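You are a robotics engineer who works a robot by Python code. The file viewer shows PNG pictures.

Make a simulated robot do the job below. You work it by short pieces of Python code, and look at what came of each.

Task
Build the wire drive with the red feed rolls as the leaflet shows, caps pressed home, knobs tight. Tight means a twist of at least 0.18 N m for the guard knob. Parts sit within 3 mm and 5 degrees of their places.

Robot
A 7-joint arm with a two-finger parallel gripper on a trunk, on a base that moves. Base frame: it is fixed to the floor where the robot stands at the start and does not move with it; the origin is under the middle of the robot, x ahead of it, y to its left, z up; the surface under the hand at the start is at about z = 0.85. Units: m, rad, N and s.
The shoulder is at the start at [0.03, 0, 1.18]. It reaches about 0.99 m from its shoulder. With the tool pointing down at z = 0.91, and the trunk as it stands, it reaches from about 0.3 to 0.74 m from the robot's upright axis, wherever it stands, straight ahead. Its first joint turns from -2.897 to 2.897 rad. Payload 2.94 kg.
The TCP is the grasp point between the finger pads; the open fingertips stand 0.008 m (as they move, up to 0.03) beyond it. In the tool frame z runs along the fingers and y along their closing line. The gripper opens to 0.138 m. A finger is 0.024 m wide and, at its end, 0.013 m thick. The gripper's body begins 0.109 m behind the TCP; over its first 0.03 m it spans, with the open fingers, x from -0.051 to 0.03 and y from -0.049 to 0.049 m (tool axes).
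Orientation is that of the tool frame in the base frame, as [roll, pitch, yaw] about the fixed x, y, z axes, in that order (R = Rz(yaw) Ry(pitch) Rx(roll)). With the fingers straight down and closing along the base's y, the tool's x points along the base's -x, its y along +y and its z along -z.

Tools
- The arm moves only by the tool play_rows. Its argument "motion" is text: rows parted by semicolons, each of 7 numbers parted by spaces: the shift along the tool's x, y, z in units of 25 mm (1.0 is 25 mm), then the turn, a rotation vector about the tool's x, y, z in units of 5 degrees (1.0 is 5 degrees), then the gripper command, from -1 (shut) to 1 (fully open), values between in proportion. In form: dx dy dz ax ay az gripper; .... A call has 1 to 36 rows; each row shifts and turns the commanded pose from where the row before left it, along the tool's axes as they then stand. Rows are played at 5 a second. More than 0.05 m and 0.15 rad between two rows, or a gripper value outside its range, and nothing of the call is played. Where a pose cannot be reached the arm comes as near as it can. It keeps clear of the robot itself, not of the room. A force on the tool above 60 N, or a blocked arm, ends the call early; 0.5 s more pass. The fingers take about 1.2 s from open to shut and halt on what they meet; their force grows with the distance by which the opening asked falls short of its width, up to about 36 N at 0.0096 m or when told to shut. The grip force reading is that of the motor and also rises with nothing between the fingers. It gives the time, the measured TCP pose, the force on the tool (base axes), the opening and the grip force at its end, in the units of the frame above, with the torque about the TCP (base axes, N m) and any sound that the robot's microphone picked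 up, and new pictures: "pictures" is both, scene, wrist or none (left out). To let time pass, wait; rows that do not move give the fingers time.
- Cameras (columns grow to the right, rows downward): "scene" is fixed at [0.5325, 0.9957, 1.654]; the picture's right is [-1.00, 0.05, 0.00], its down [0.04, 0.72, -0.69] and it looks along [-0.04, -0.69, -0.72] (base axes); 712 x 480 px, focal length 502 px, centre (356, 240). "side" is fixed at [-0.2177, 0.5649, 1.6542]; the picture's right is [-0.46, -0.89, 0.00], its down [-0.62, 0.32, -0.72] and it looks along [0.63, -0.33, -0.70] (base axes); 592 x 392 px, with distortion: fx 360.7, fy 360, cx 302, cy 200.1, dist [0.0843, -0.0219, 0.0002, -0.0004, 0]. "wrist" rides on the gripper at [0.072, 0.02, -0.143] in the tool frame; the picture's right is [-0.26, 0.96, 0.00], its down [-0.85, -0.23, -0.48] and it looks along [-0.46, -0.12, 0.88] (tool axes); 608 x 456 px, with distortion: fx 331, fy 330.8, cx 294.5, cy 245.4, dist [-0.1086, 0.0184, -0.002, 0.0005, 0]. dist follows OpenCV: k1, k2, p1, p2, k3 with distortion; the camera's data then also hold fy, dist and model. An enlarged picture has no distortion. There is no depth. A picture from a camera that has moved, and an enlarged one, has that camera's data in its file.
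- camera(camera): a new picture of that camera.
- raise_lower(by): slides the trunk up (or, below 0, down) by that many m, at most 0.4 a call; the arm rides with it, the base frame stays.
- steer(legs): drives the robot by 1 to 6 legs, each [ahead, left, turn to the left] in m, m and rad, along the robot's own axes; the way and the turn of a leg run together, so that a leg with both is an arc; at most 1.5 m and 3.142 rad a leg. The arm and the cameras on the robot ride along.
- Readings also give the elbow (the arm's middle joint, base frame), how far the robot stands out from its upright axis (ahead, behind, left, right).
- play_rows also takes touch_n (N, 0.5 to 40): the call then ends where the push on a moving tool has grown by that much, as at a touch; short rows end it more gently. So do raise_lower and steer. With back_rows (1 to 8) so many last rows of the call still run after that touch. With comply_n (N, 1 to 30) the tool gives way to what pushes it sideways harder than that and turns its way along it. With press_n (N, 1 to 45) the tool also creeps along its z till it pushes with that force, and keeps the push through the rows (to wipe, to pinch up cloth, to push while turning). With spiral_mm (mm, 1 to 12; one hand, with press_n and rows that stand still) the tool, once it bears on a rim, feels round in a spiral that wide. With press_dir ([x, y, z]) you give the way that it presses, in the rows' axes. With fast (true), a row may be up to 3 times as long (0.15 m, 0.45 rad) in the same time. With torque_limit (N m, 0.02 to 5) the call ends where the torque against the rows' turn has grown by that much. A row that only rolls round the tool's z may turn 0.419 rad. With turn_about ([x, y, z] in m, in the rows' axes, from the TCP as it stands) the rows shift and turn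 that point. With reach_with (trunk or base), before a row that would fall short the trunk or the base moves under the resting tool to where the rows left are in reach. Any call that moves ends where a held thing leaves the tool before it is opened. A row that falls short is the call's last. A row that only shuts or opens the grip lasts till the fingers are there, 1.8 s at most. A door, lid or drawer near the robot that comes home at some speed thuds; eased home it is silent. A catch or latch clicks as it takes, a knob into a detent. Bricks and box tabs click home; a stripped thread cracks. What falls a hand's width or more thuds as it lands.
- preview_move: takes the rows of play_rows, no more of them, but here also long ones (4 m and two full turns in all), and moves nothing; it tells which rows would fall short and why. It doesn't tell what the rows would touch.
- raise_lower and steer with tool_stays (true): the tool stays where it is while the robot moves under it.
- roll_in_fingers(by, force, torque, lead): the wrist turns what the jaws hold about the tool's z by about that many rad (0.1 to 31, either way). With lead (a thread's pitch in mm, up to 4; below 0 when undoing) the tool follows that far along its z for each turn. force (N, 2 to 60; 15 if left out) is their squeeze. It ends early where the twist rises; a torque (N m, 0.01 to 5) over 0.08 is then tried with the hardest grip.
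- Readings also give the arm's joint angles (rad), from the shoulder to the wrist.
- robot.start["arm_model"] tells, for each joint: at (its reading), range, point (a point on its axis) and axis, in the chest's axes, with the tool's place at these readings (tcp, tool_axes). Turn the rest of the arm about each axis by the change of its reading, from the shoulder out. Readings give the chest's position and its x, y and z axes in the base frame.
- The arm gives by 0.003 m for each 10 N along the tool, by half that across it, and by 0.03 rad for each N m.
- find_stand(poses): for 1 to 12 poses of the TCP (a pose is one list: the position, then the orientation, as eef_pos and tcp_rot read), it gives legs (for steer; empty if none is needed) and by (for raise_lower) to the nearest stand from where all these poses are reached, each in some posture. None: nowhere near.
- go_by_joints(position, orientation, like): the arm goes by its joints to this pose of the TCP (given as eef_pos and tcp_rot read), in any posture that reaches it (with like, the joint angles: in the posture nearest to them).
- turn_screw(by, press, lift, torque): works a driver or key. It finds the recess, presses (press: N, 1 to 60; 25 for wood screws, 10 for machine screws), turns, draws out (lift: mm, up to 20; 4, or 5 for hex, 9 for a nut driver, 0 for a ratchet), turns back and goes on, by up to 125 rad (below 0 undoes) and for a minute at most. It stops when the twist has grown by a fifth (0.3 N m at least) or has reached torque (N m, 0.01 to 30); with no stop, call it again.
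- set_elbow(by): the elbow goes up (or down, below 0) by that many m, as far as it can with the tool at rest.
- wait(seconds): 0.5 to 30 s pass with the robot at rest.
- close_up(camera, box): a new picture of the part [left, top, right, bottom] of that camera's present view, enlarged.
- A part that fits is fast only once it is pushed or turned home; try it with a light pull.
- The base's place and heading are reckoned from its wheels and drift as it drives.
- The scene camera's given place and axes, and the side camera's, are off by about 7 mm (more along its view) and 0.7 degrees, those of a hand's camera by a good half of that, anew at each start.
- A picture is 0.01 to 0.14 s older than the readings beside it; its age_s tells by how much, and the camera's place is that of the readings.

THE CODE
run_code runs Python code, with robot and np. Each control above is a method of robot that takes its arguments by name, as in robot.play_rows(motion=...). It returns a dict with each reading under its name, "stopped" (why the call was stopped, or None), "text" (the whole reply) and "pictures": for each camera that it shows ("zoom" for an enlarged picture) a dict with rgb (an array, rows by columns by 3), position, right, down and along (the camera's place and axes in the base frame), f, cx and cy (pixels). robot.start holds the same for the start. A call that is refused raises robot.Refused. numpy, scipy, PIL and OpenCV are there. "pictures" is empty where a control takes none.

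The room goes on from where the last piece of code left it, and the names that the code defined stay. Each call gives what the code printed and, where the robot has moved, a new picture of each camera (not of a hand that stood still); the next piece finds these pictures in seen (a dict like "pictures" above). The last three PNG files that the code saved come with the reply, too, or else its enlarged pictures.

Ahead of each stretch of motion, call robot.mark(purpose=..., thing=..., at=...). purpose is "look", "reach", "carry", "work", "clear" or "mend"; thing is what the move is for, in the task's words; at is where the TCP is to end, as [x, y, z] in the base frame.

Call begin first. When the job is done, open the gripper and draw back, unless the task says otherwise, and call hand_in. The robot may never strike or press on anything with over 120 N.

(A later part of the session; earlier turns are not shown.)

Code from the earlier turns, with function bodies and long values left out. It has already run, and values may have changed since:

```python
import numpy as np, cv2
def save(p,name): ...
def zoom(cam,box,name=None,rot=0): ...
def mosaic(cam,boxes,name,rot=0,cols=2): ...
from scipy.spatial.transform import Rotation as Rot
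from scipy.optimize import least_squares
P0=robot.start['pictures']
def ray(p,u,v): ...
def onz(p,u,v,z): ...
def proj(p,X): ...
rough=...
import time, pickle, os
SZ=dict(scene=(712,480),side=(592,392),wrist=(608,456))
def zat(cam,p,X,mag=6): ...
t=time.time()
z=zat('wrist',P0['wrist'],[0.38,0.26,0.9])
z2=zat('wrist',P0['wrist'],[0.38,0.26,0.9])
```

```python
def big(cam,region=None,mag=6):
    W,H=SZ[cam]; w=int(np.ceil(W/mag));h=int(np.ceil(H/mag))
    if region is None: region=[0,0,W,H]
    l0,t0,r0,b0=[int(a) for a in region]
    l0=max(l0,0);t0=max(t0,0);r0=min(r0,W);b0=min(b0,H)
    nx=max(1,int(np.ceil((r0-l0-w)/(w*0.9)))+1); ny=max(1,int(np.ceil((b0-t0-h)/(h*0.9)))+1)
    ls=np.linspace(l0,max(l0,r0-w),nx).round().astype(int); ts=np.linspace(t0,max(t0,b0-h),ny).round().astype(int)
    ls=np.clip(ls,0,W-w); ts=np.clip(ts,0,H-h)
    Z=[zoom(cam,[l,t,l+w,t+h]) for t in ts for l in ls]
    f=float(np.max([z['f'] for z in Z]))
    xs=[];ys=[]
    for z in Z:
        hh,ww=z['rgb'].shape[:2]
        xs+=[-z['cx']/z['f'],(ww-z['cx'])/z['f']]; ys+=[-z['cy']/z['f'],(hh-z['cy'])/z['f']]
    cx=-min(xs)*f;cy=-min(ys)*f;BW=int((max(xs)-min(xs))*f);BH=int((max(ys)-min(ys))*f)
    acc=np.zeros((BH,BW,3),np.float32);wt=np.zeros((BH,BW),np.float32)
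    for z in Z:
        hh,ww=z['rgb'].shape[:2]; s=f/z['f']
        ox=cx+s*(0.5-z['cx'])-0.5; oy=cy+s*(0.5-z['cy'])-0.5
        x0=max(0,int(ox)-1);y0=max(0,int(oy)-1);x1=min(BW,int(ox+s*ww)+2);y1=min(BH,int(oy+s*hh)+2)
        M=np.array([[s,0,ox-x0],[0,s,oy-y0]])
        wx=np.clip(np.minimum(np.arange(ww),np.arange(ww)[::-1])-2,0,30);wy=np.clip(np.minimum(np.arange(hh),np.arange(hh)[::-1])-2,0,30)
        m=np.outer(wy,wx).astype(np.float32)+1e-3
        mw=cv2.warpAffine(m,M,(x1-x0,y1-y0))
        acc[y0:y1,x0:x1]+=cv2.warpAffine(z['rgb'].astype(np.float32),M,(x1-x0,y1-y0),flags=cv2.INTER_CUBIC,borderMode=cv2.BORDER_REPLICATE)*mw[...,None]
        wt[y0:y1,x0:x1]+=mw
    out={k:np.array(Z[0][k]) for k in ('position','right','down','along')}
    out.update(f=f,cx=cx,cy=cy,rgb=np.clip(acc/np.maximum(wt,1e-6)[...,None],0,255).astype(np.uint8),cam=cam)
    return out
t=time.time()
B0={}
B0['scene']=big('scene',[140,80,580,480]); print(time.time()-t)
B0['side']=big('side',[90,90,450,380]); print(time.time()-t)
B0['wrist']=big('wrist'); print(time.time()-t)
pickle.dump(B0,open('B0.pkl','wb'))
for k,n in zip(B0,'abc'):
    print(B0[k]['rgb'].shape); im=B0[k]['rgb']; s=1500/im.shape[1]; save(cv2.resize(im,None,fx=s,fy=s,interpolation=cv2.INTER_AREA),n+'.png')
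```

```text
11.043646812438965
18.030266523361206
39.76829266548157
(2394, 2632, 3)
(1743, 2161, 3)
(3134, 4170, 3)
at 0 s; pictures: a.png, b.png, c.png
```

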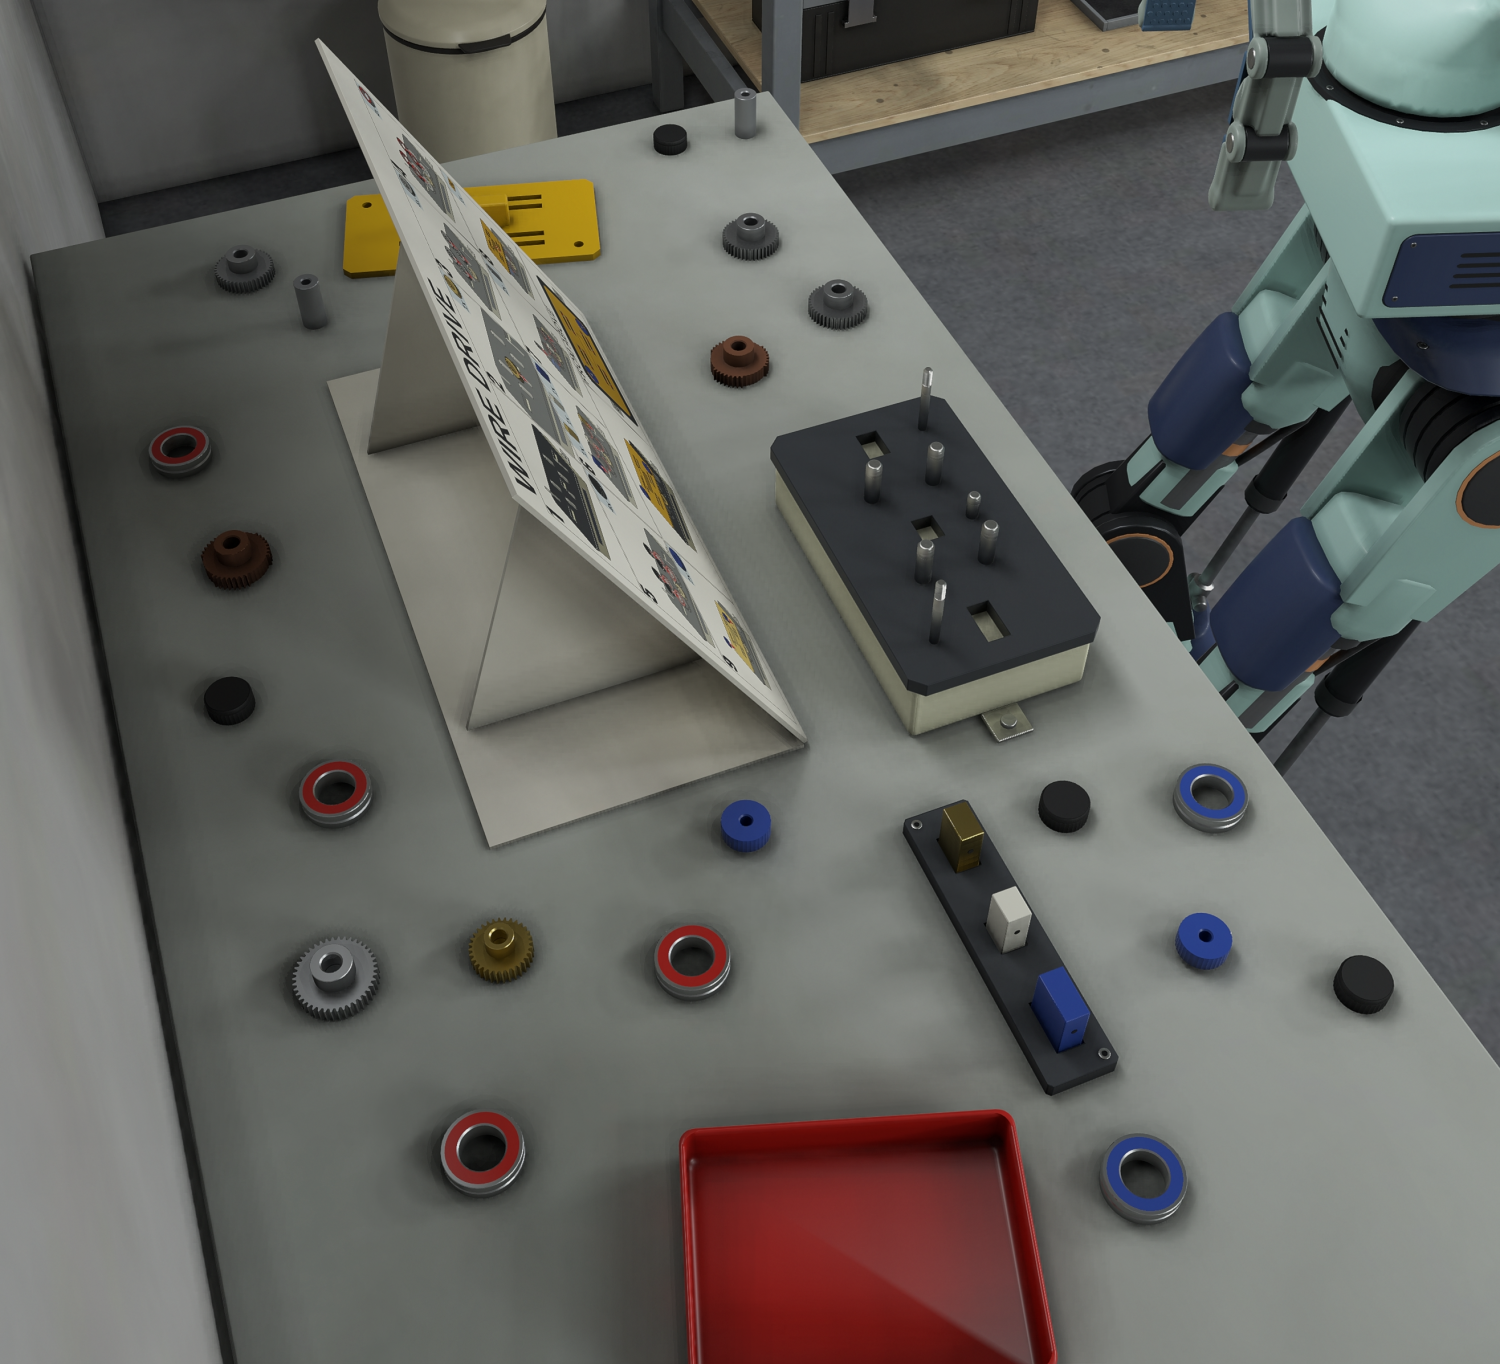

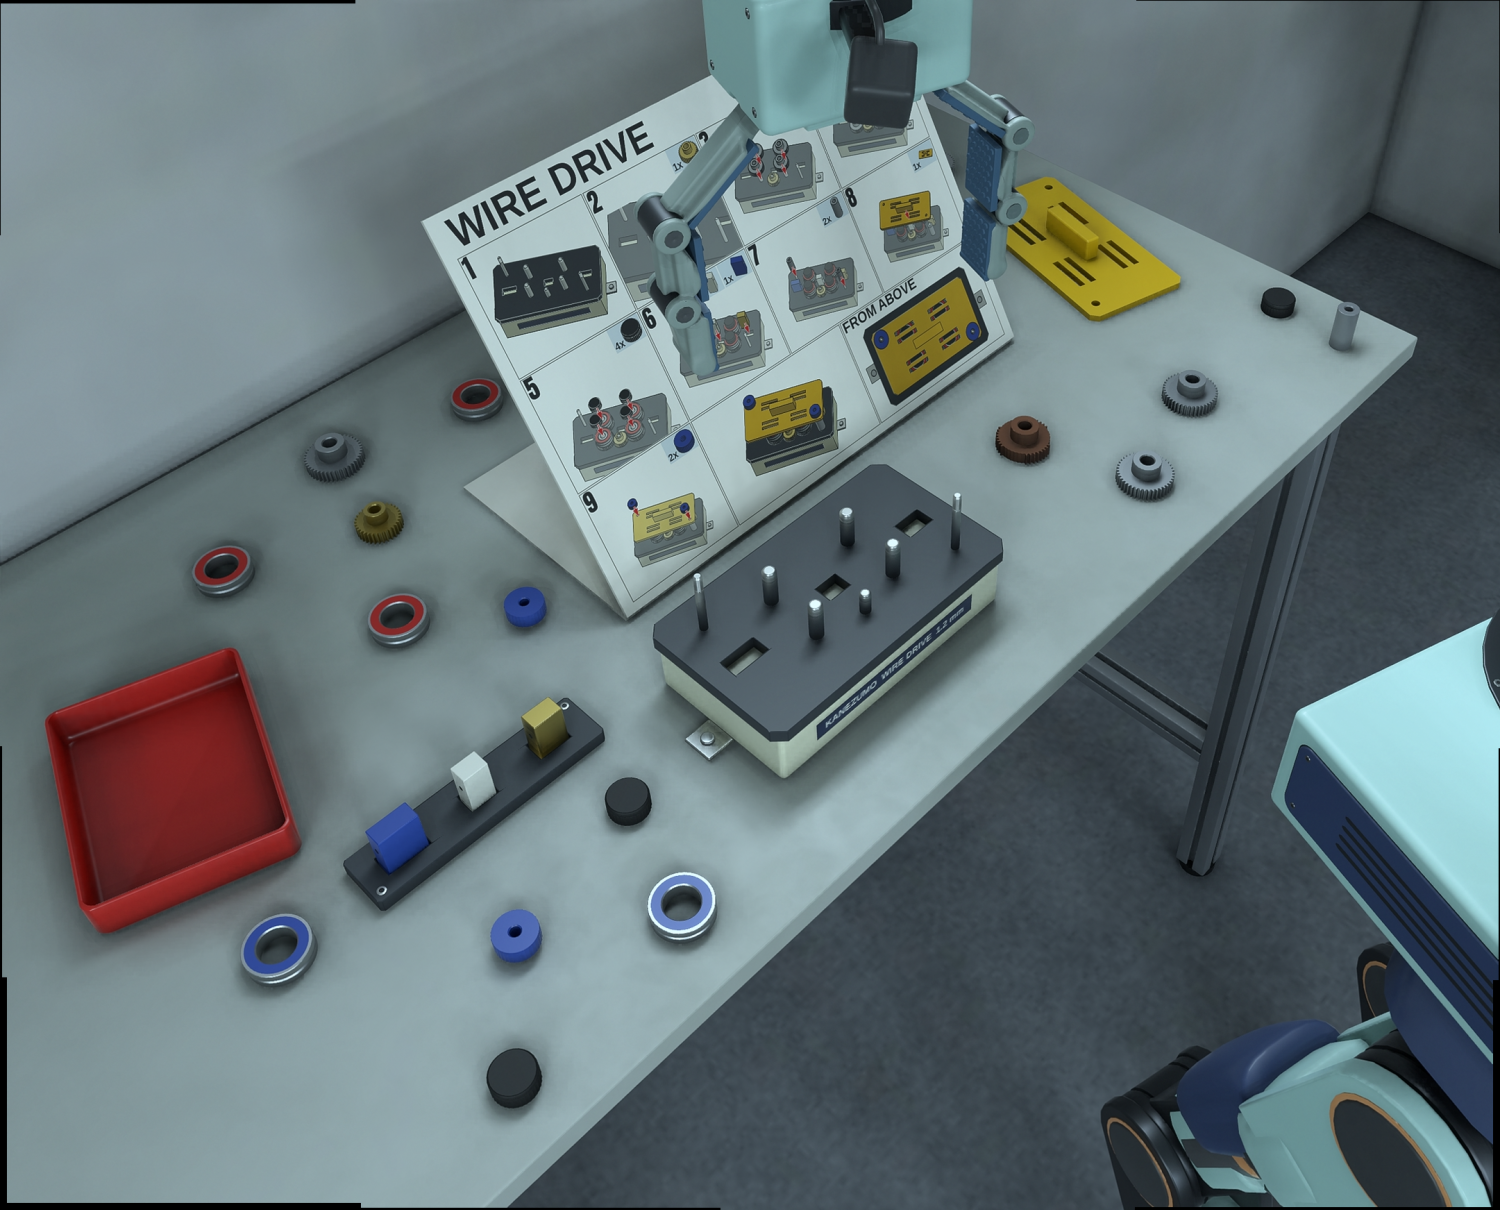

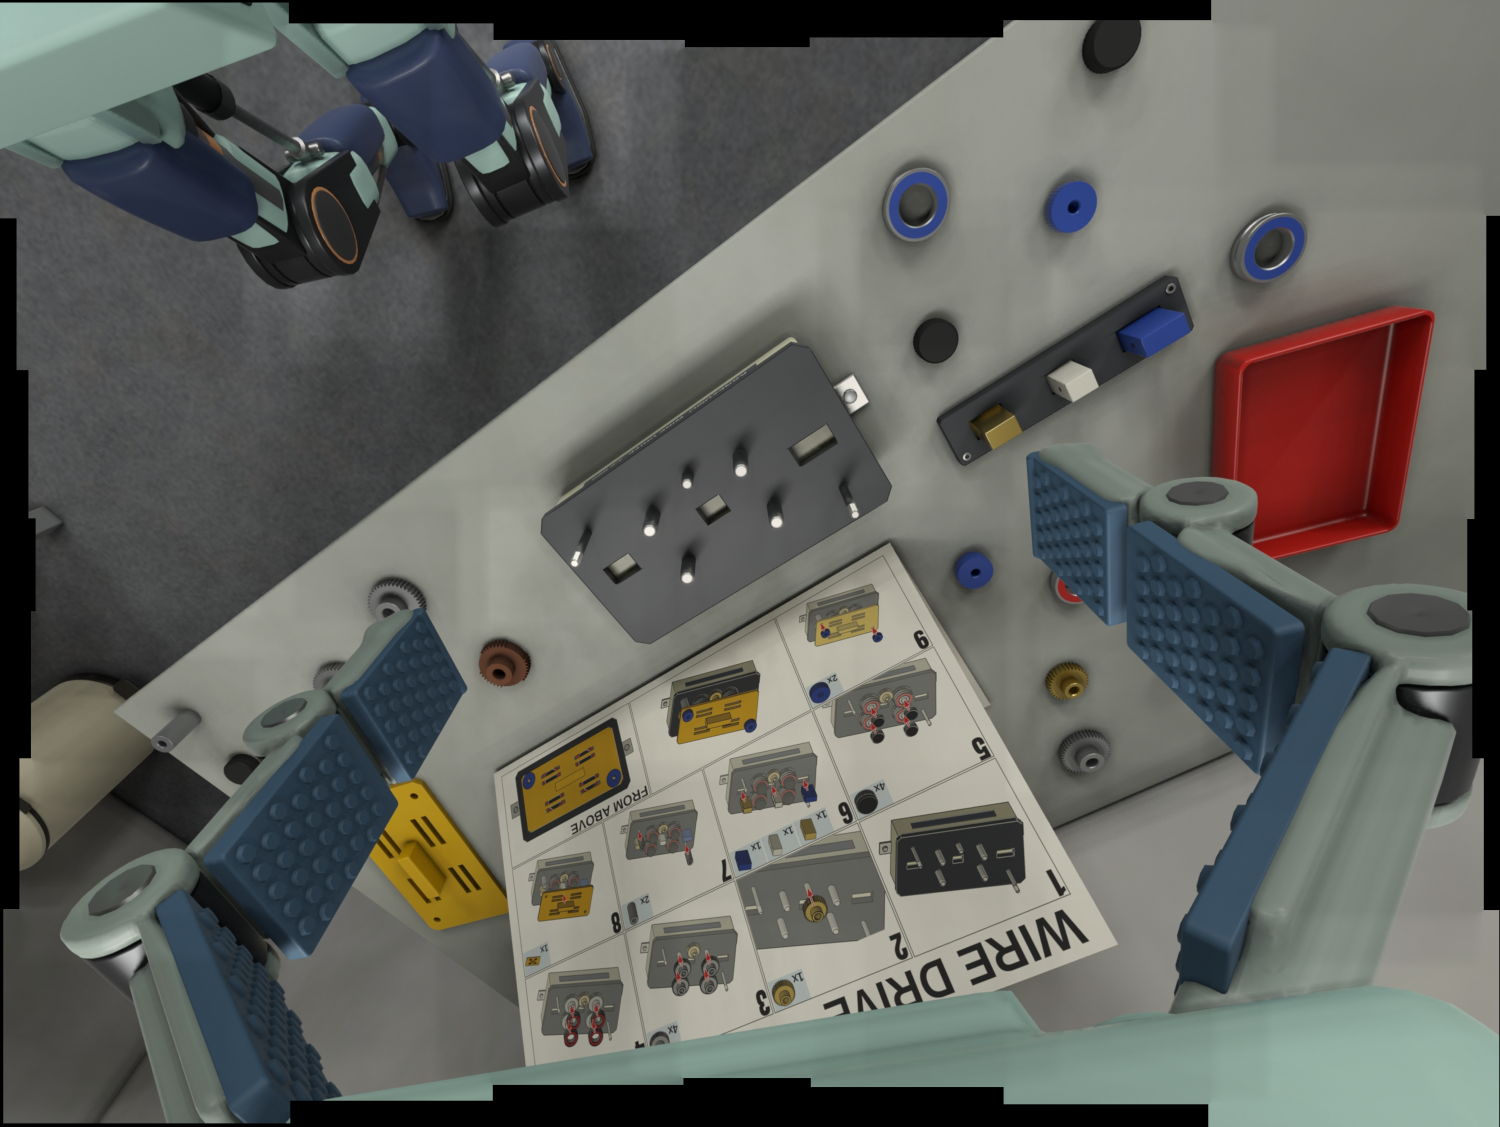

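```python
obs0={
'pS':[(974,496),(865,593),(687,483)],'pA':[(991,525),(815,604),(741,470)],'pB':[(936,447),(892,543),(649,530)],
'pC':[(926,544),(769,570),(776,521)],'pD':[(874,464),(846,512),(687,576)],'tL':[(941,583),(697,576),(855,513)],'tR':[(928,370),(957,495),(574,563)],
'brass':[(499,936),(375,509),(1073,690)],'g4':[(331,962),(330,441),(1091,760)],'g3':[(838,288),(1147,461),None],'g2':[(750,221),(1191,380),None],
'br1':[(738,346),(1025,425),(499,672)],'k1':[(746,821),(523,602),(975,572)],'k2':[(1205,936),(514,931),(1073,206)],'s2':[(745,94),(1348,308),(161,743)],
'b1':[(1212,792),(681,902),(918,204)],'b2':[(1144,1172),(277,946),(1272,248)],'r3':[(692,956),(397,615),None],'r4':[(482,1147),(222,566),None],'r2':[(335,787),(475,394),None],
'gh1':[(579,244),(1095,303),(414,796)],'gh2':[(367,205),(1048,187),(437,919)],'rs1':[(916,825),(565,706),(966,457)],'rs2':[(1104,1053),(381,890),(1171,288)],
'tc':[(767,91),(1417,338),(113,712)],'lbl':[(808,741),(628,617),(891,542)],'ltl':[(516,495),(422,221),(1117,944)],'lbr':[None,(1014,339),(494,772)]}
cams=['scene','side','wrist']
def Rof(p): 
    M=np.stack([p['right'],p['down'],p['along']],1); U,S,Vt=np.linalg.svd(M); return U@Vt
def adj(p,d):
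    q=dict(p); R=Rof(p); R2=R@Rot.from_rotvec(d[3:6]).as_matrix()
    q['position']=np.array(p['position'])+R@d[:3]; q['right'],q['down'],q['along']=R2.T
    return q
def tri(ps,uvs):
    A=np.zeros((3,3));b=np.zeros(3)
    for p,uv in zip(ps,uvs):
        d=ray(p,*uv);d/=np.linalg.norm(d);M=np.eye(3)-np.outer(d,d);A+=M;b+=M@p['position']
    return np.linalg.solve(A,b)
O={k:{c:np.array(uv)*B0[c]['rgb'].shape[1]/1500 for c,uv in zip(cams,v) if uv} for k,v in obs0.items()}
names=list(O)
X0=np.array([tri([B0[c] for c in O[k]],list(O[k].values())) for k in names])
sig={'scene':[.005,.005,.008,.008,.008,.008],'side':[.005,.005,.008,.008,.008,.008],'wrist':[.003,.003,.004,.005,.005,.005]}
def res(x):
    cs={c:adj(B0[c],x[6*i:6*i+6]) for i,c in enumerate(cams)}
    X=x[18:].reshape(-1,3);r=[]
    for k,Xk in zip(names,X):
        for c,uv in O[k].items(): r+=list((proj(cs[c],Xk)-uv)/1.5)
    for i,c in enumerate(cams): r+=list(x[6*i:6*i+6]/sig[c])
    return np.array(r)
s=least_squares(res,np.r_[np.zeros(18),X0.ravel()],loss='soft_l1',x_scale=0.001)
print(s.x[:18].reshape(3,6).round(4), np.sqrt(np.mean(s.fun**2)))
XX=dict(zip(names,s.x[18:].reshape(-1,3)))
D0={c:s.x[6*i:6*i+6] for i,c in enumerate(cams)}
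C0={c:adj(B0[c],D0[c]) for c in cams}
for k in names: print(k,XX[k].round(4),[ (proj(C0[c],XX[k])-uv).round(1) for c,uv in O[k].items()])
```

```text
[[ 0.0013 -0.0003 -0.0005 -0.0056 -0.0011 -0.0041]
 [-0.0031 -0.0052 -0.004   0.0055  0.0026 -0.0001]
 [-0.0007 -0.001   0.0022 -0.0015 -0.0006 -0.0001]] 0.5521252486049945
pS [0.3532 0.2773 0.9297] [array([-0.2, -0.1]), array([-0.8, -0. ]), array([-0.3, -0.2])]
pA [0.35   0.3138 0.9422] [array([-0.6, -0.3]), array([-0.5, -0.3]), array([-0.2, -0.6])]
pB [0.3733 0.2465 0.9419] [array([-0.2, -0.2]), array([ 0.7, -0. ]), array([ 0.4, -0.1])]
pC [0.389  0.3268 0.9416] [array([0.6, 0.3]), array([0.3, 0.4]), array([0. , 0.7])]
pD [0.4118 0.2604 0.9419] [array([1.7, 1.2]), array([0.6, 0.2]), array([-0.1,  1.8])]
tL [0.3884 0.3749 0.9614] [array([0.5, 0.1]), array([-0.2,  0.5]), array([-0.2,  0.5])]
tR [0.3743 0.1988 0.9626] [array([-1.1, -1.1]), array([0.2, 0. ]), array([ 0.4, -0.8])]
brass [0.6303 0.5314 0.8753] [array([-0.2, -0.3]), array([-0.2,  0.1]), array([ 0. , -0.3])]
g4 [0.7145 0.5434 0.8766] [array([0.6, 0.4]), array([0. , 1.8]), array([-0.3,  6. ])]
g3 [0.4094 0.0131 0.8812] [array([0.3, 0.9]), array([ 0.4, -1.2])]
g2 [ 0.4689 -0.0702  0.8817] [array([0.4, 1.1]), array([ 0.4, -1.7])]
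br1 [0.4846 0.073  0.8797] [array([0.9, 0.8]), array([-0.6,  1.6]), array([-0.7,  2.3])]
k1 [0.4993 0.4638 0.8712] [array([-0.2, -0. ]), array([1.1, 0.2]), array([0.5, 0. ])]
k2 [0.2653 0.546  0.8716] [array([-0.3, -0.2]), array([1. , 0.8]), array([0.6, 0.2])]
s2 [ 0.4652 -0.2197  0.899 ] [array([ 0.3, -0.4]), array([0.5, 1.3]), array([0.4, 0.6])]
b1 [0.2395 0.4555 0.87  ] [array([-0.2, -0.4]), array([-0.2,  0.5]), array([0. , 0.1])]
b2 [0.322  0.6672 0.8677] [array([0.6, 0.7]), array([ 0.2, -1.7]), array([-0.2, -0.1])]
r3 [0.5312 0.5433 0.8678] [array([-0. , -0.1]), array([-0.1,  0.1])]
r4 [0.6339 0.6399 0.8667] [array([0.1, 0.2]), array([ 0.2, -0.3])]
r2 [0.7268 0.4291 0.8688] [array([0.1, 0.2]), array([ 0.2, -0.3])]
gh1 [ 0.5993 -0.0683  0.867 ] [array([-0.4, -0.8]), array([-0.3, -0. ]), array([ 0.1, -0.7])]
gh2 [ 0.7654 -0.127   0.8662] [array([-0.1, -0.5]), array([0.2, 0.5]), array([ 0.3, -0.1])]
rs1 [0.4065 0.4677 0.8671] [array([-1.5, -0.5]), array([-0.6, -0.6]), array([-0.1, -2.3])]
rs2 [0.3293 0.6065 0.8679] [array([-0.,  0.]), array([-0.5, -0.4]), array([-0.3, -0.3])]
tc [ 0.4433 -0.284   0.8612] [array([-0.6,  0.1]), array([-0.6, -1.3]), array([-0.3, -1. ])]
lbl [0.4606 0.4055 0.8638] [array([ 0. , -0.4]), array([-3.1,  0.5]), array([-0.6,  0. ])]
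ltl [0.6026 0.4538 1.1177] [array([-0.3, -0.3]), array([ 0. , -0.7]), array([ 0.1, -0.6])]
lbr [0.5977 0.0117 0.8596] [array([ 0.2, -0.1]), array([ 0.1, -0. ])]
at 0 s; pictures: none, as the robot has not moved
```

```python
z1=zoom('scene',[440,0,712,330],'a.png'); z2=zoom('side',[330,120,592,392],'b.png')
print(z1['rgb'].shape,z2['rgb'].shape)
for k,X in dict(brass=[.63,.531,.87],g4=[.7145,.543,.87],r1=[.865,.14,.865],c2=[.797,.36,.865],g1=[.85,-.055,.87],r4=[.634,.64,.865]).items():
    r=robot.find_stand(poses=[X+[3.14159,0,-3.14159+0.327],[.381,.287,.95,3.14159,0,-3.14159+0.327]]); print(k,r['text'])
```

```text
(480, 712, 3) (393, 592, 3)
brass legs: [[0.075, 0.3, 0.0]]
by: 0.0
g4 legs: [[0.225, 0.3, 0.0]]
by: -0.3
r1 legs: [[0.3, 0.075, 0.0], [0.0, 0.0, 0.262]]
by: -0.3
c2 legs: [[0.3, 0.15, 0.0], [0.0, 0.0, 0.262]]
by: -0.3
g1 legs: [[0.3, 0.075, 0.0], [0.0, 0.0, 0.262]]
by: -0.3
r4 legs: [[0.225, 0.3, 0.0]]
by: -0.3
at 0 s; pictures: scene, wrist, side, a.png, b.png
```

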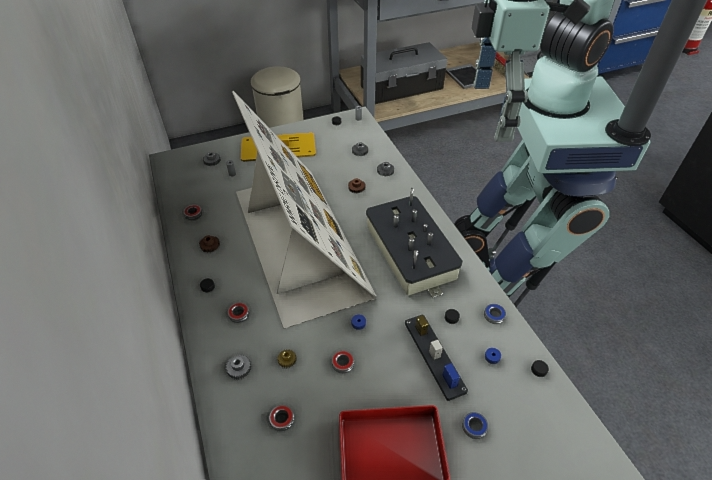

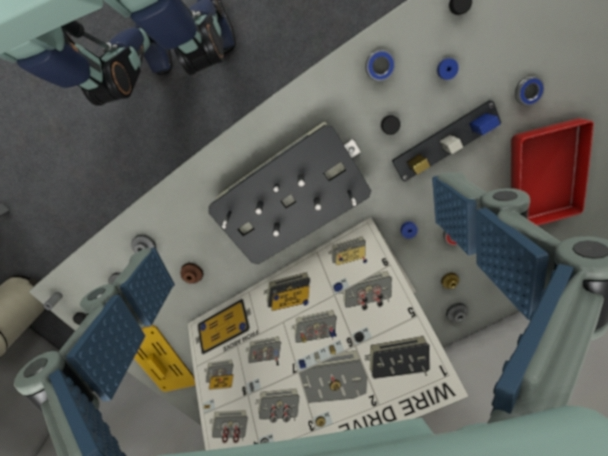

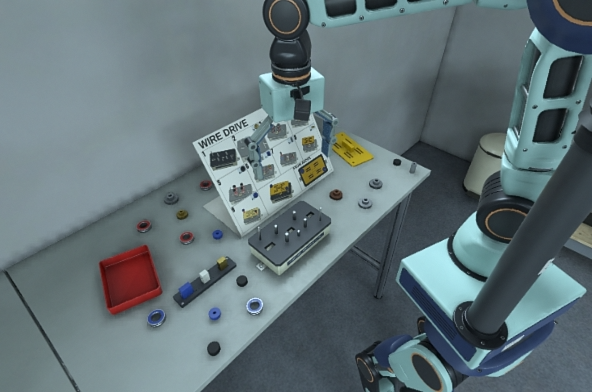

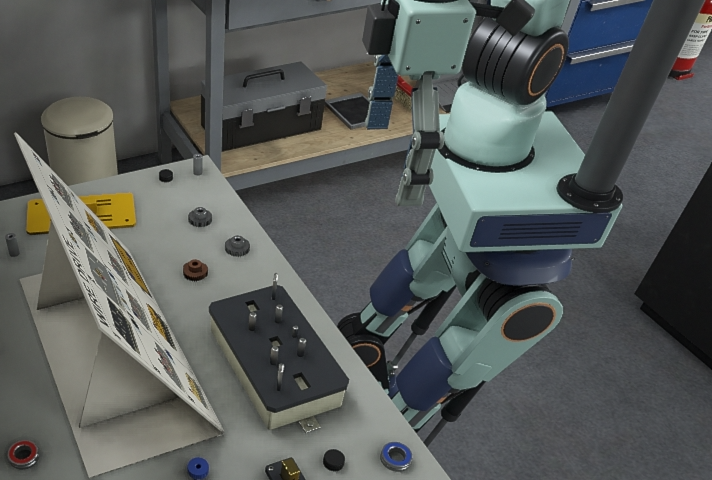

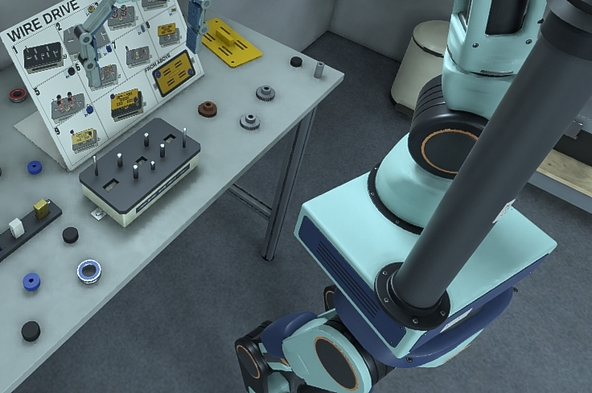

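```python
a1=adj(z1,D0['scene']);a2=adj(z2,D0['side'])
for n,(p,q) in dict(flt=((472,215),(302,204)),flb=((467,248),(294,235)),blt=((619,212),(412,330)),blb=((603,246),(396,358)),hip=((527,321),(337,362)),mast=((590,192),(412,295))).items():
    X=tri([a1,a2],[p,q]); print(n,X.round(3),proj(a1,X).round(),proj(a2,X).round())
# knees from wrist picture
sw=B0['wrist']['rgb'].shape[1]/1500
for n,(p,q) in dict(kneeL=((250,355),(545,140))).items():
    X=tri([a2,C0['wrist']],[p,np.array(q)*sw]); print(n,X.round(3),proj(a2,X).round(),(proj(C0['wrist'],X)/sw).round())
for n,(p,q) in dict(kneeR=((364,352),(335,225))).items():
    X=tri([a1,C0['wrist']],[p,np.array(q)*sw]); print(n,X.round(3),proj(a1,X).round(),(proj(C0['wrist'],X)/sw).round())
ss=B0['scene']['rgb'].shape[1]/1500; sd=B0['side']['rgb'].shape[1]/1500
zt=0.857
for p in [(767,91),(1498,1068),(31,256),(232,1360)]: print('table',onz(C0['scene'],*(np.array(p)*ss),zt).round(3))
print('leaflet top right',onz(C0['scene'],*(np.array((317,40))*ss),1.118).round(3))
print(onz(a2,269,260,0).round(3))
for k,p,z in [('g1',(241,254),.878),('s1',(306,281),.897),('r1',(179,445),.868),('c2',(229,694),.87),('c1',(670,134),.87),('c3',(1064,801),.87),('c4',(1364,977),.87),('br2',(233,541),.878)]:
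    XX[k]=onz(C0['scene'],*(np.array(p)*ss),z); print(k,XX[k].round(4))
```

```text
flt [0.097 0.165 1.035] [471. 214.] [301. 205.]
flb [0.089 0.172 0.977] [467. 249.] [294. 234.]
blt [-0.113  0.169  1.037] [618. 210.] [411. 332.]
blb [-0.117  0.171  0.973] [603. 246.] [396. 358.]
hip [-0.057  0.167  0.817] [527. 321.] [337. 362.]
mast [-0.081  0.138  1.047] [590. 192.] [412. 295.]
kneeL [0.099 0.179 0.511] [249. 355.] [542. 140.]
kneeR [ 0.11  -0.068  0.501] [364. 352.] [335. 224.]
table [ 0.443 -0.291  0.857]
table [0.132 0.618 0.857]
table [ 1.017 -0.085  0.857]
table [0.74  0.728 0.857]
leaflet top right [0.737 0.062 1.118]
[ 0.48  -0.247  0.   ]
g1 [ 0.8491 -0.0518  0.878 ]
s1 [0.7903 0.0077 0.897 ]
r1 [0.8629 0.1441 0.868 ]
c2 [0.7957 0.3609 0.87  ]
c1 [ 0.527 -0.209  0.87 ]
c3 [0.3228 0.4579 0.87  ]
c4 [0.1892 0.5724 0.87  ]
br2 [0.8095 0.2448 0.878 ]
at 0 s; pictures: none, as the robot has not moved
```

```python
H1=big('side',[230,0,592,170],mag=4); H2=big('scene',[450,0,640,150],mag=5)
st=robot.start
def Rt(r): return Rot.from_euler('xyz',r['tcp_rot']).as_matrix()
def draw(p,pts,col=(255,0,0),im=None,r=3):
    im=p['rgb'].copy() if im is None else im
    for uv in np.atleast_2d(proj(p,np.array(pts))): cv2.circle(im,(int(round((uv[0]-.5)*16)),int(round((uv[1]-.5)*16))),r*16,col,1,cv2.LINE_AA,4)
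    return im
R=Rt(st);T=np.array(st['eef_pos'])
pts=[T+R@np.array(a) for a in [(0,0,0),(0,0,-.109),(0,0,-.272),(0,0,-.202),(.072,.02,-.143)]+[(x,y,.008) for x in(-.012,.012) for y in (-.069,.069)]+[(x,y,-.109) for x in(-.051,.03) for y in (-.049,.049)]]+[st['elbow']]
save(draw(adj(H1,D0['side']),pts),'a.png');save(draw(adj(H2,D0['scene']),pts),'b.png')
print(H1['f'],H2['f'],np.linalg.norm(T+R@[0,0,-.272]-H1['position']))
im=draw(C0['wrist'],pts,r=8); save(cv2.resize(im,None,fx=.36,fy=.36,interpolation=cv2.INTER_AREA),'c.png')
```

```text
1474.5 2497.4 0.5850643564807261
at 0 s; pictures: a.png, b.png, c.png
```

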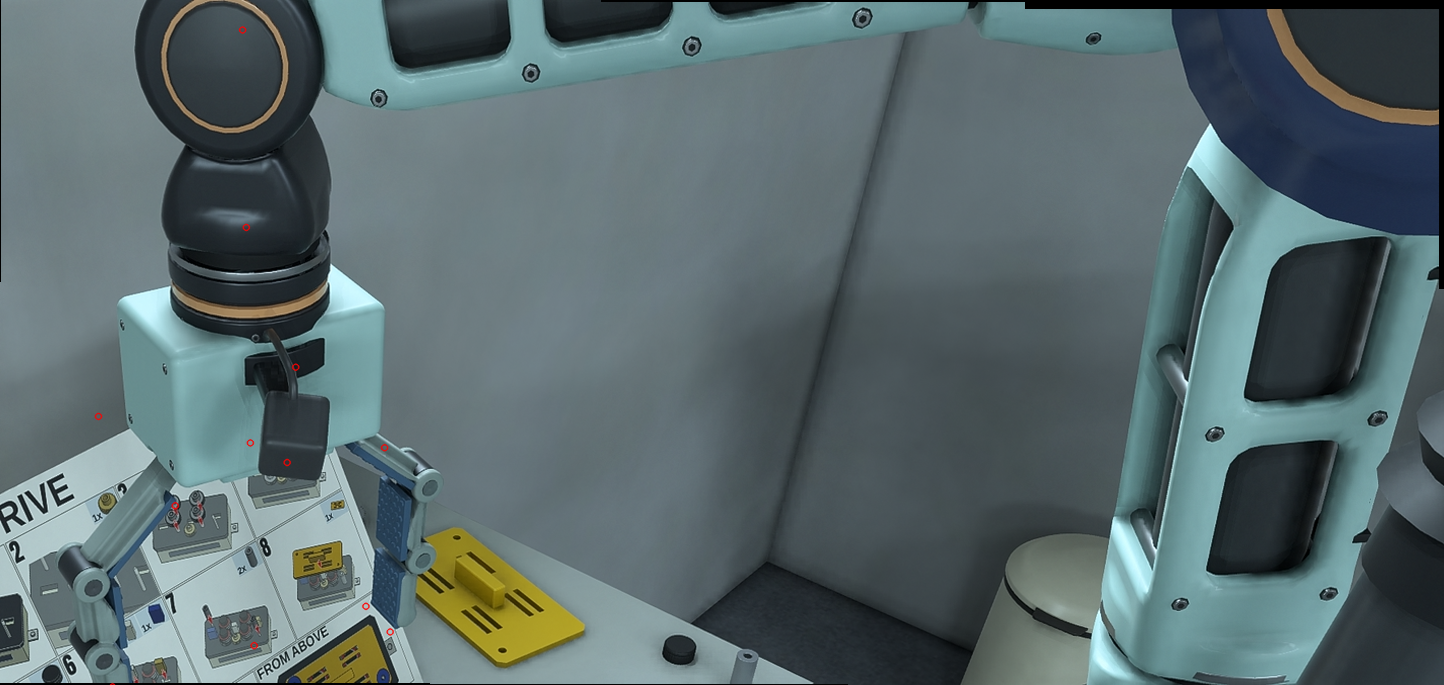

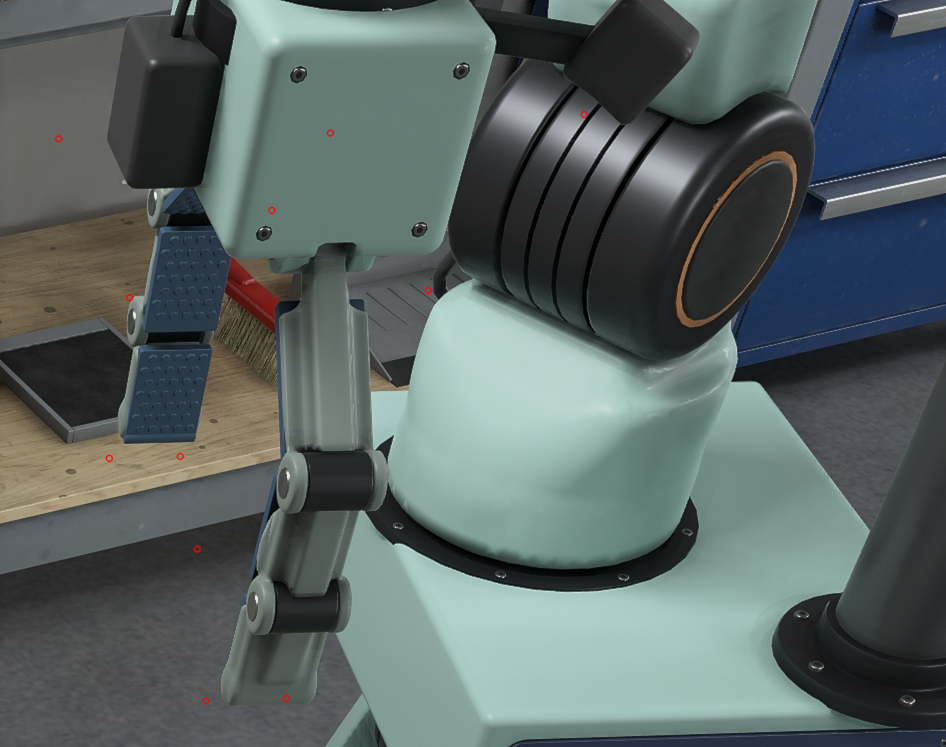

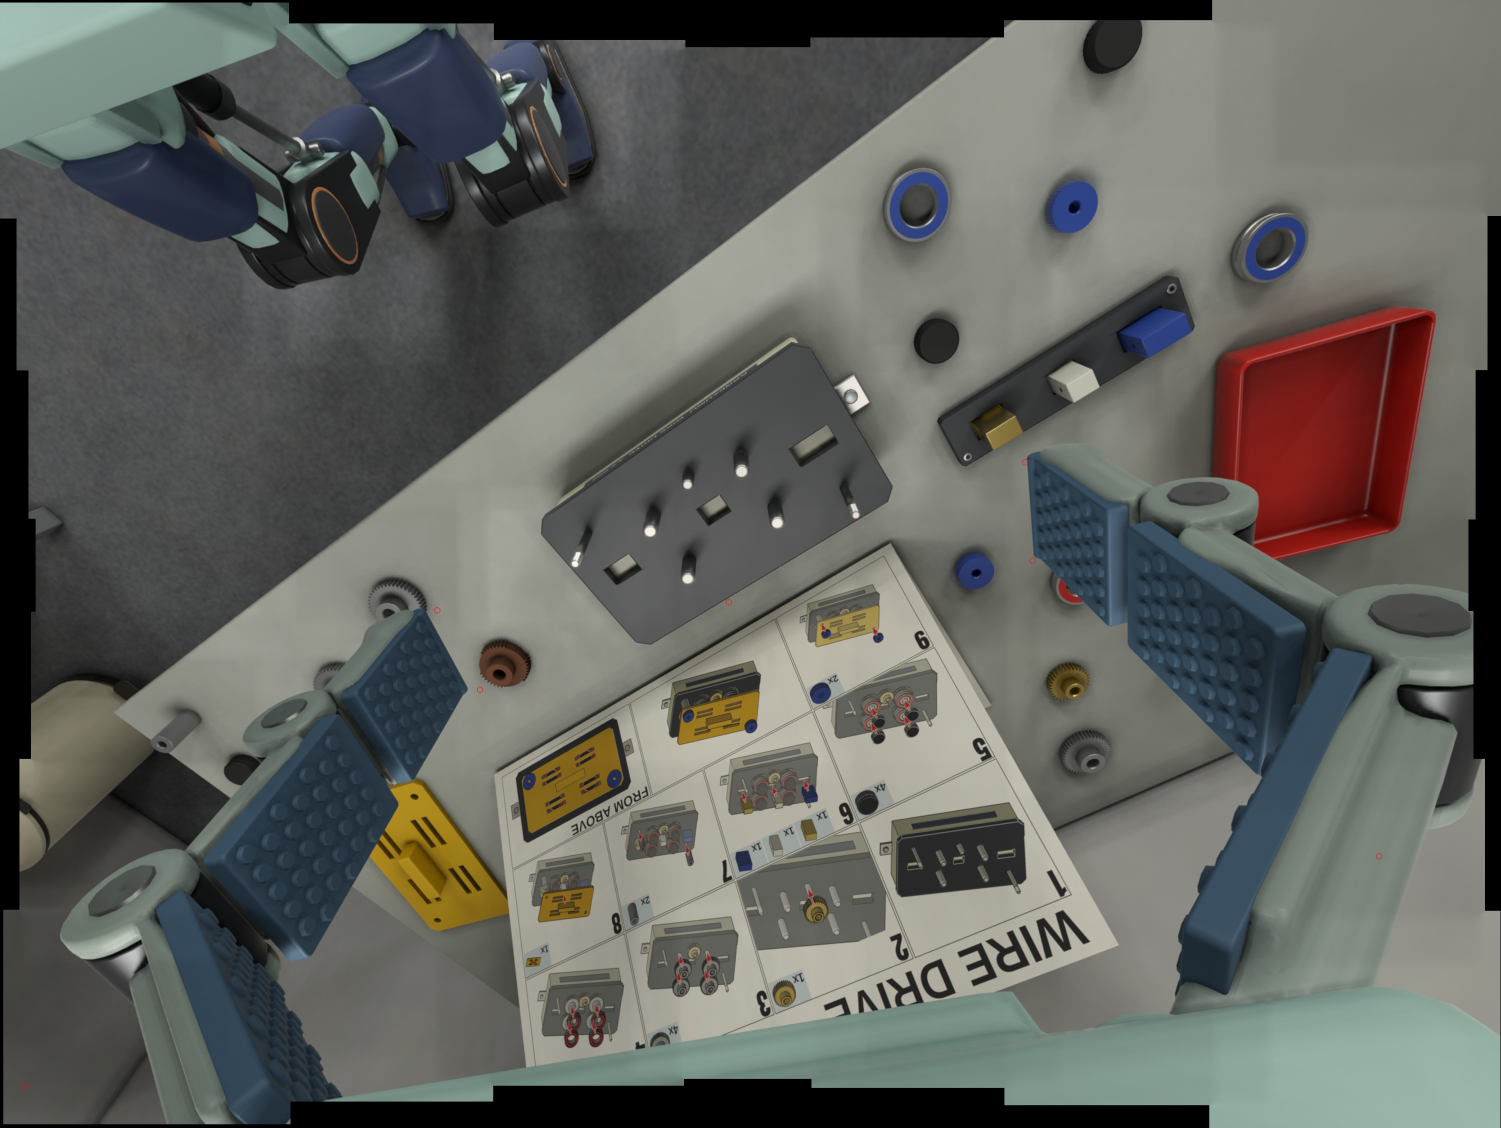

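```python
def crop(p,uv,w=120,h=120,s=3):
    u,v=uv; M=np.array([[s,0,-(u-.5-w/2)*s-.5],[0,s,-(v-.5-h/2)*s-.5]]); im=cv2.warpAffine(p['rgb'],M,(w*s,h*s),flags=cv2.INTER_CUBIC)
    return im
def tile(ims,cols):
    H=max(i.shape[0] for i in ims);W=max(i.shape[1] for i in ims);rows=(len(ims)+cols-1)//cols
    M=np.zeros((rows*H,cols*W,3),np.uint8)
    for k,i in enumerate(ims): M[(k//cols)*H:(k//cols)*H+i.shape[0],(k%cols)*W:(k%cols)*W+i.shape[1]]=i
    return M
def cross(im):
    h,w=im.shape[:2]; im=im.copy(); cv2.line(im,(w//2-8,h//2),(w//2+8,h//2),(255,0,0),1);cv2.line(im,(w//2,h//2-8),(w//2,h//2+8),(255,0,0),1); return im
ims=[cross(crop(B0['wrist'],np.array(p)*sw)) for p in [(418,609),(467,688),(1028,453),(1031,553)]]
ims+=[cross(crop(H2,p,60,60,6)) for p in [(123,442),(196,441)]]+[cross(crop(H1,p,60,60,6)) for p in [(376,605),(398,627)]]
save(tile(ims,4),'a.png')
save(crop(B0['wrist'],np.array((1130,560))*sw,700,700,1),'b.png')
```

```text
at 0 s; pictures: a.png, b.png
```

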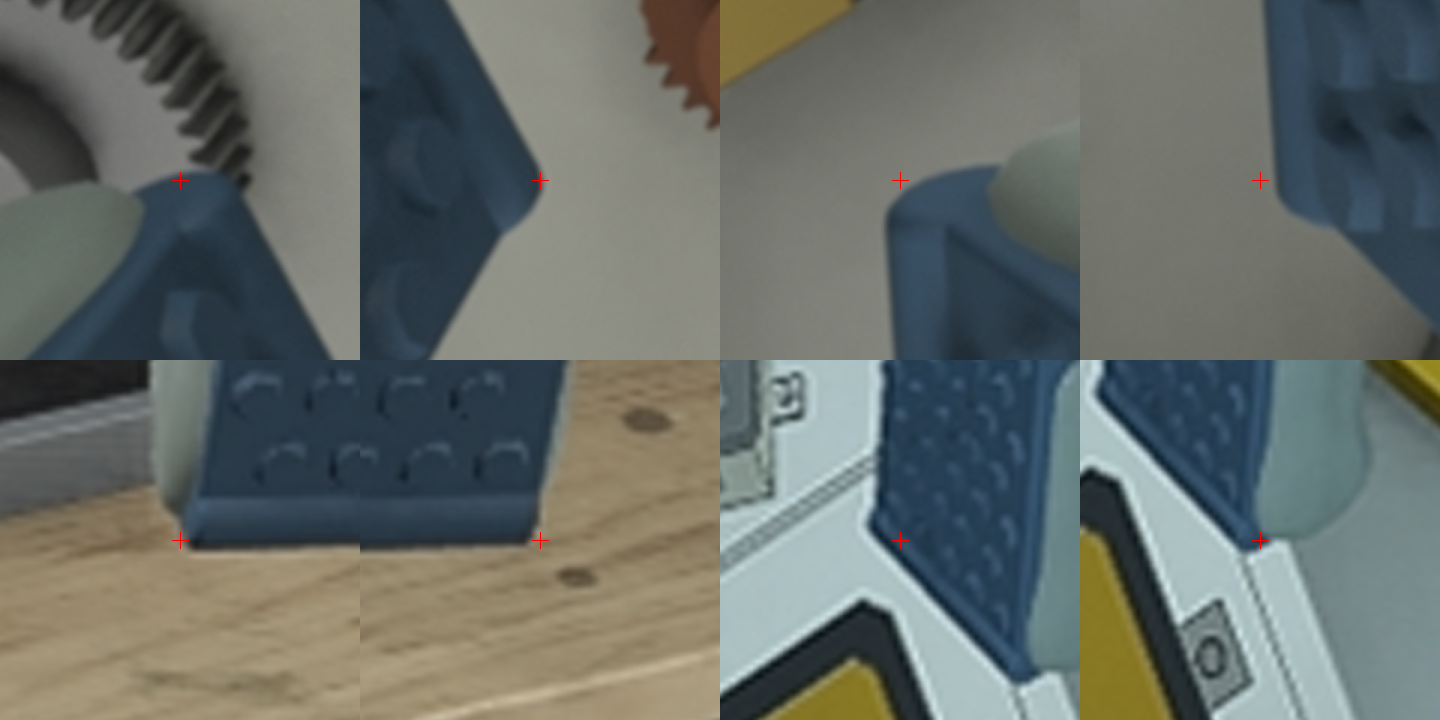

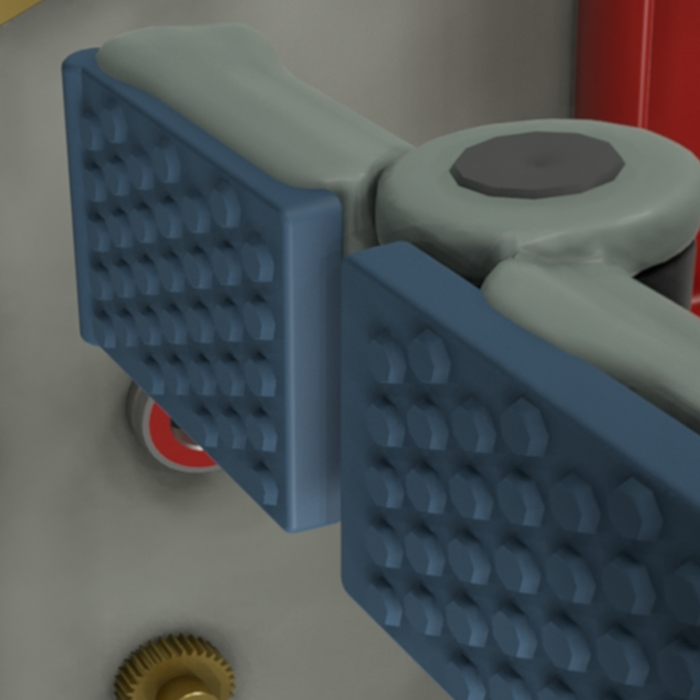

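```python
VIEWS={}; OBS=[]; PTS={}; STAND={0:np.zeros(3)}
MOUNT={c:D0[c].copy() for c in cams}
def addview(name,pic,kind,r=None,stand=0):
    VIEWS[name]=dict(pic=pic,kind=kind,stand=stand,R=None if r is None else Rt(r),T=None if r is None else np.array(r['eef_pos']),d=np.zeros(6))
for c in cams: addview(c+'0',B0[c],c,st)
addview('H1',H1,'side',st); addview('H2',H2,'scene',st)
for k in names:
    PTS[k]=XX[k].copy()
    for c,uv in O[k].items(): OBS.append([c+'0',k,uv,1.5 if c!='wrist' else 2.0])
ft={'T:-+':('wrist0',np.array((418,609))*sw+(10,-3)),'T:--':('wrist0',np.array((467,688))*sw+(1,0)),'T:++':('wrist0',np.array((1028,453))*sw+(-4,8)),'T:+-':('wrist0',np.array((1031,553))*sw+(6,6))}
for k,(v,uv) in ft.items(): OBS.append([v,k,uv,4])
OBS+=[['H2','T:--',np.array((124,443)),1.5],['H2','T:-+',np.array((195,442.5)),1.5],['H1','T:--',np.array((372,603.5)),1.5],['H1','T:-+',np.array((396,628)),1.5]]
CPIV=np.array([0.2,0.2,0])
def s2w(s):  # odometry frame -> world
    Rz=Rot.from_euler('z',s[2]).as_matrix(); return Rz, CPIV-Rz@CPIV+np.array([s[0],s[1],0])
def xf(p,Rz,t):
    q=dict(p); q['position']=Rz@p['position']+t
    for a in('right','down','along'): q[a]=Rz@p[a]
    return q
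def wcam(v,mount=None,stand=None,d=None):
    mount=MOUNT if mount is None else mount; stand=STAND if stand is None else stand
    p=adj(v['pic'],mount[v['kind']])
    if v['kind']=='wrist':
        p=adj(p,v['d'] if d is None else d); p=xf(p,*s2w(stand[v['stand']]))
    return p
LEVEL=[['pA','pB','pC','pD'],['tL','tR'],['g2','g3','g4','br1'],['k1','k2'],['b1','b2','r2','r3','r4'],['gh1','gh2'],['rs1','rs2']]
FT=np.array([.0115,.0695,.008])
def BA(verbose=True):
    global FT
    pn=[k for k in PTS if sum(o[1]==k for o in OBS)>=2]; wv=[n for n,v in VIEWS.items() if v['kind']=='wrist' and any(o[0]==n for o in OBS)]; sn=[k for k in STAND if k!=0 and any(VIEWS[n]['stand']==k for n in wv)]
    x0=np.r_[np.concatenate([MOUNT[c] for c in cams]),FT,np.concatenate([STAND[k] for k in sn]+[[]]),np.concatenate([VIEWS[n]['d'] for n in wv]),np.concatenate([PTS[k] for k in pn])]
    byv={}
    for o in OBS:
        if o[1] in pn or o[1].startswith('T:'): byv.setdefault(o[0],[]).append(o)
    def unpack(x):
        m={c:x[6*i:6*i+6] for i,c in enumerate(cams)};f=x[18:21];i=21;sd_=dict(STAND)
        for k in sn: sd_[k]=x[i:i+3];i+=3
        d={}
        for n in wv: d[n]=x[i:i+6];i+=6
        return m,f,sd_,d,dict(zip(pn,x[i:].reshape(-1,3)))
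    def res(x,det=False):
        m,f,sd_,d,P=unpack(x);r=[];D=[]
        for n,ol in byv.items():
            v=VIEWS[n];p=wcam(v,m,sd_,d.get(n));X=[]
            for o in ol:
                if o[1].startswith('T:'):
                    Rz,t=s2w(sd_[v['stand']]); X.append(Rz@(v['T']+v['R']@(f*[1 if o[1][3]=='+' else -1,1 if o[1][2]=='+' else -1,1]))+t)
                else: X.append(P[o[1]])
            e=np.atleast_2d(proj(p,np.array(X)))-np.array([o[2] for o in ol]); r.append((e/np.array([o[3] for o in ol])[:,None]).ravel())
            if det: D+=[(n,o[1],ee.round(1)) for o,ee in zip(ol,e) if np.linalg.norm(ee)>2*o[3]]
        for c in cams: r.append(m[c]/sig[c])
        r.append((f-[.0115,.0695,.008])/[.001,.0007,.0007])
        for k in sn: r.append(sd_[k]/[.05,.05,.05])
        for n in wv: r.append(d[n]/[.0003,.0003,.0003,.001,.001,.001])
        for g in LEVEL:
            g=[k for k in g if k in P]
            if len(g)>1: zz=np.array([P[k][2] for k in g]); r.append((zz-zz.mean())/.0002)
        return D if det else np.concatenate(r)
    s=least_squares(res,x0,loss='soft_l1',f_scale=2,x_scale=0.001,max_nfev=30)
    m,f,sd_,d,P=unpack(s.x); MOUNT.update(m);FT=f;STAND.update(sd_);PTS.update(P)
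    for n in wv: VIEWS[n]['d']=d[n]
    if verbose:
        print('rms',np.sqrt(np.mean(s.fun**2)).round(2),'FT',f.round(4)); print({c:m[c].round(4) for c in cams}); print('stands',{k:v.round(4) for k,v in STAND.items()}); print('out',res(s.x,True))
    return s
s=BA()
for k in PTS: print(k,PTS[k].round(4))
def ortho(p,c,yaw,w,h,ppm=8,grid=5):
    # picture up = +x' (depth), right = -y'
    W=int(w*ppm);H=int(h*ppm);j,i=np.meshgrid(np.arange(W)+.5,np.arange(H)+.5)
    a=(H/2-i)/ppm/1000;b=(W/2-j)/ppm/1000
    X=np.stack([c[0]+a*np.cos(yaw)-b*np.sin(yaw),c[1]+a*np.sin(yaw)+b*np.cos(yaw),np.full_like(a,c[2])],-1)
    uv=proj(p,X.reshape(-1,3)).reshape(H,W,2).astype(np.float32)-.5
    im=cv2.remap(p['rgb'],uv[...,0],uv[...,1],cv2.INTER_CUBIC)
    if grid:
        ov=im.copy()
        for g in np.arange(-int(w/2/grid),int(w/2/grid)+1): cv2.line(ov,(int(W/2+g*grid*ppm),0),(int(W/2+g*grid*ppm),H),(255,60,60) if g==0 else (0,255,255),1)
        for g in np.arange(-int(h/2/grid),int(h/2/grid)+1): cv2.line(ov,(0,int(H/2+g*grid*ppm)),(W,int(H/2+g*grid*ppm)),(255,60,60) if g==0 else (0,255,255),1)
        im=cv2.addWeighted(im,.7,ov,.3,0)
    return im
DC=np.mean([PTS[k] for k in('pA','pB','pC','pD')],0); e=PTS['pA']+PTS['pC']-PTS['pB']-PTS['pD']; DY=np.arctan2(e[1],e[0])-np.pi/2; print(DC,DY)
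Rd=Rot.from_euler('z',DY).as_matrix()
for k in ('pS','pA','pB','pC','pD','tL','tR'): print(k,(Rd.T@(PTS[k]-DC)*1000).round(2))
save(tile([ortho(wcam(VIEWS[c+'0']),DC-[0,0,.034],DY,240,140,ppm=5,grid=10) for c in cams[:2]],1),'a.png')
save(ortho(wcam(VIEWS['wrist0']),DC-[0,0,.034],DY,240,140,ppm=5,grid=10),'b.png')
```

```text
rms 0.49 FT [0.0119 0.0691 0.0079]
{'scene': array([ 0.0001,  0.0007, -0.0053, -0.0107, -0.0063, -0.0036]), 'side': array([-0.0022, -0.0034, -0.004 ,  0.006 , -0.0025,  0.0022]), 'wrist': array([-0.0003, -0.0008,  0.0064, -0.0044,  0.0057,  0.0005])}
stands {0: array([0., 0., 0.])}
out [('wrist0', 'g4', array([-0.6,  4.9]))]
pS [0.3588 0.2791 0.9228]
pA [0.3554 0.3157 0.9354]
pB [0.379  0.2483 0.9353]
pC [0.3947 0.3291 0.9353]
pD [0.418  0.2621 0.9353]
tL [0.3939 0.3775 0.9556]
tR [0.3801 0.1999 0.9556]
brass [0.6374 0.5362 0.8706]
g4 [0.7221 0.5486 0.8722]
g3 [0.4164 0.0127 0.8722]
g2 [ 0.4767 -0.0714  0.8722]
br1 [0.492  0.0738 0.8722]
k1 [0.5057 0.4679 0.8656]
k2 [0.2697 0.55   0.8656]
s2 [ 0.4734 -0.2219  0.8896]
b1 [0.244  0.4587 0.8628]
b2 [0.3265 0.6722 0.8627]
r3 [0.5375 0.548  0.8627]
r4 [0.6406 0.6457 0.8627]
r2 [0.7353 0.4329 0.8628]
gh1 [ 0.6083 -0.0688  0.8584]
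gh2 [ 0.7757 -0.1272  0.8584]
rs1 [0.4119 0.4716 0.8618]
rs2 [0.334  0.6111 0.8619]
tc [ 0.4516 -0.287   0.8506]
lbl [0.4669 0.4087 0.8574]
ltl [0.6087 0.4568 1.1144]
lbr [0.6075 0.0113 0.8503]
[0.38676386 0.28880057 0.93534453] 0.33528449375419234
pS [-29.59   0.06 -12.5 ]
pA [-2.076e+01  3.577e+01  3.000e-02]
pB [-2.068e+01 -3.573e+01 -2.000e-02]
pC [ 2.076e+01  3.543e+01 -1.000e-02]
pD [ 20.68 -35.47  -0.  ]
tL [35.89 81.38 20.22]
tR [-35.57 -81.75  20.23]
at 0 s; pictures: a.png, b.png
```

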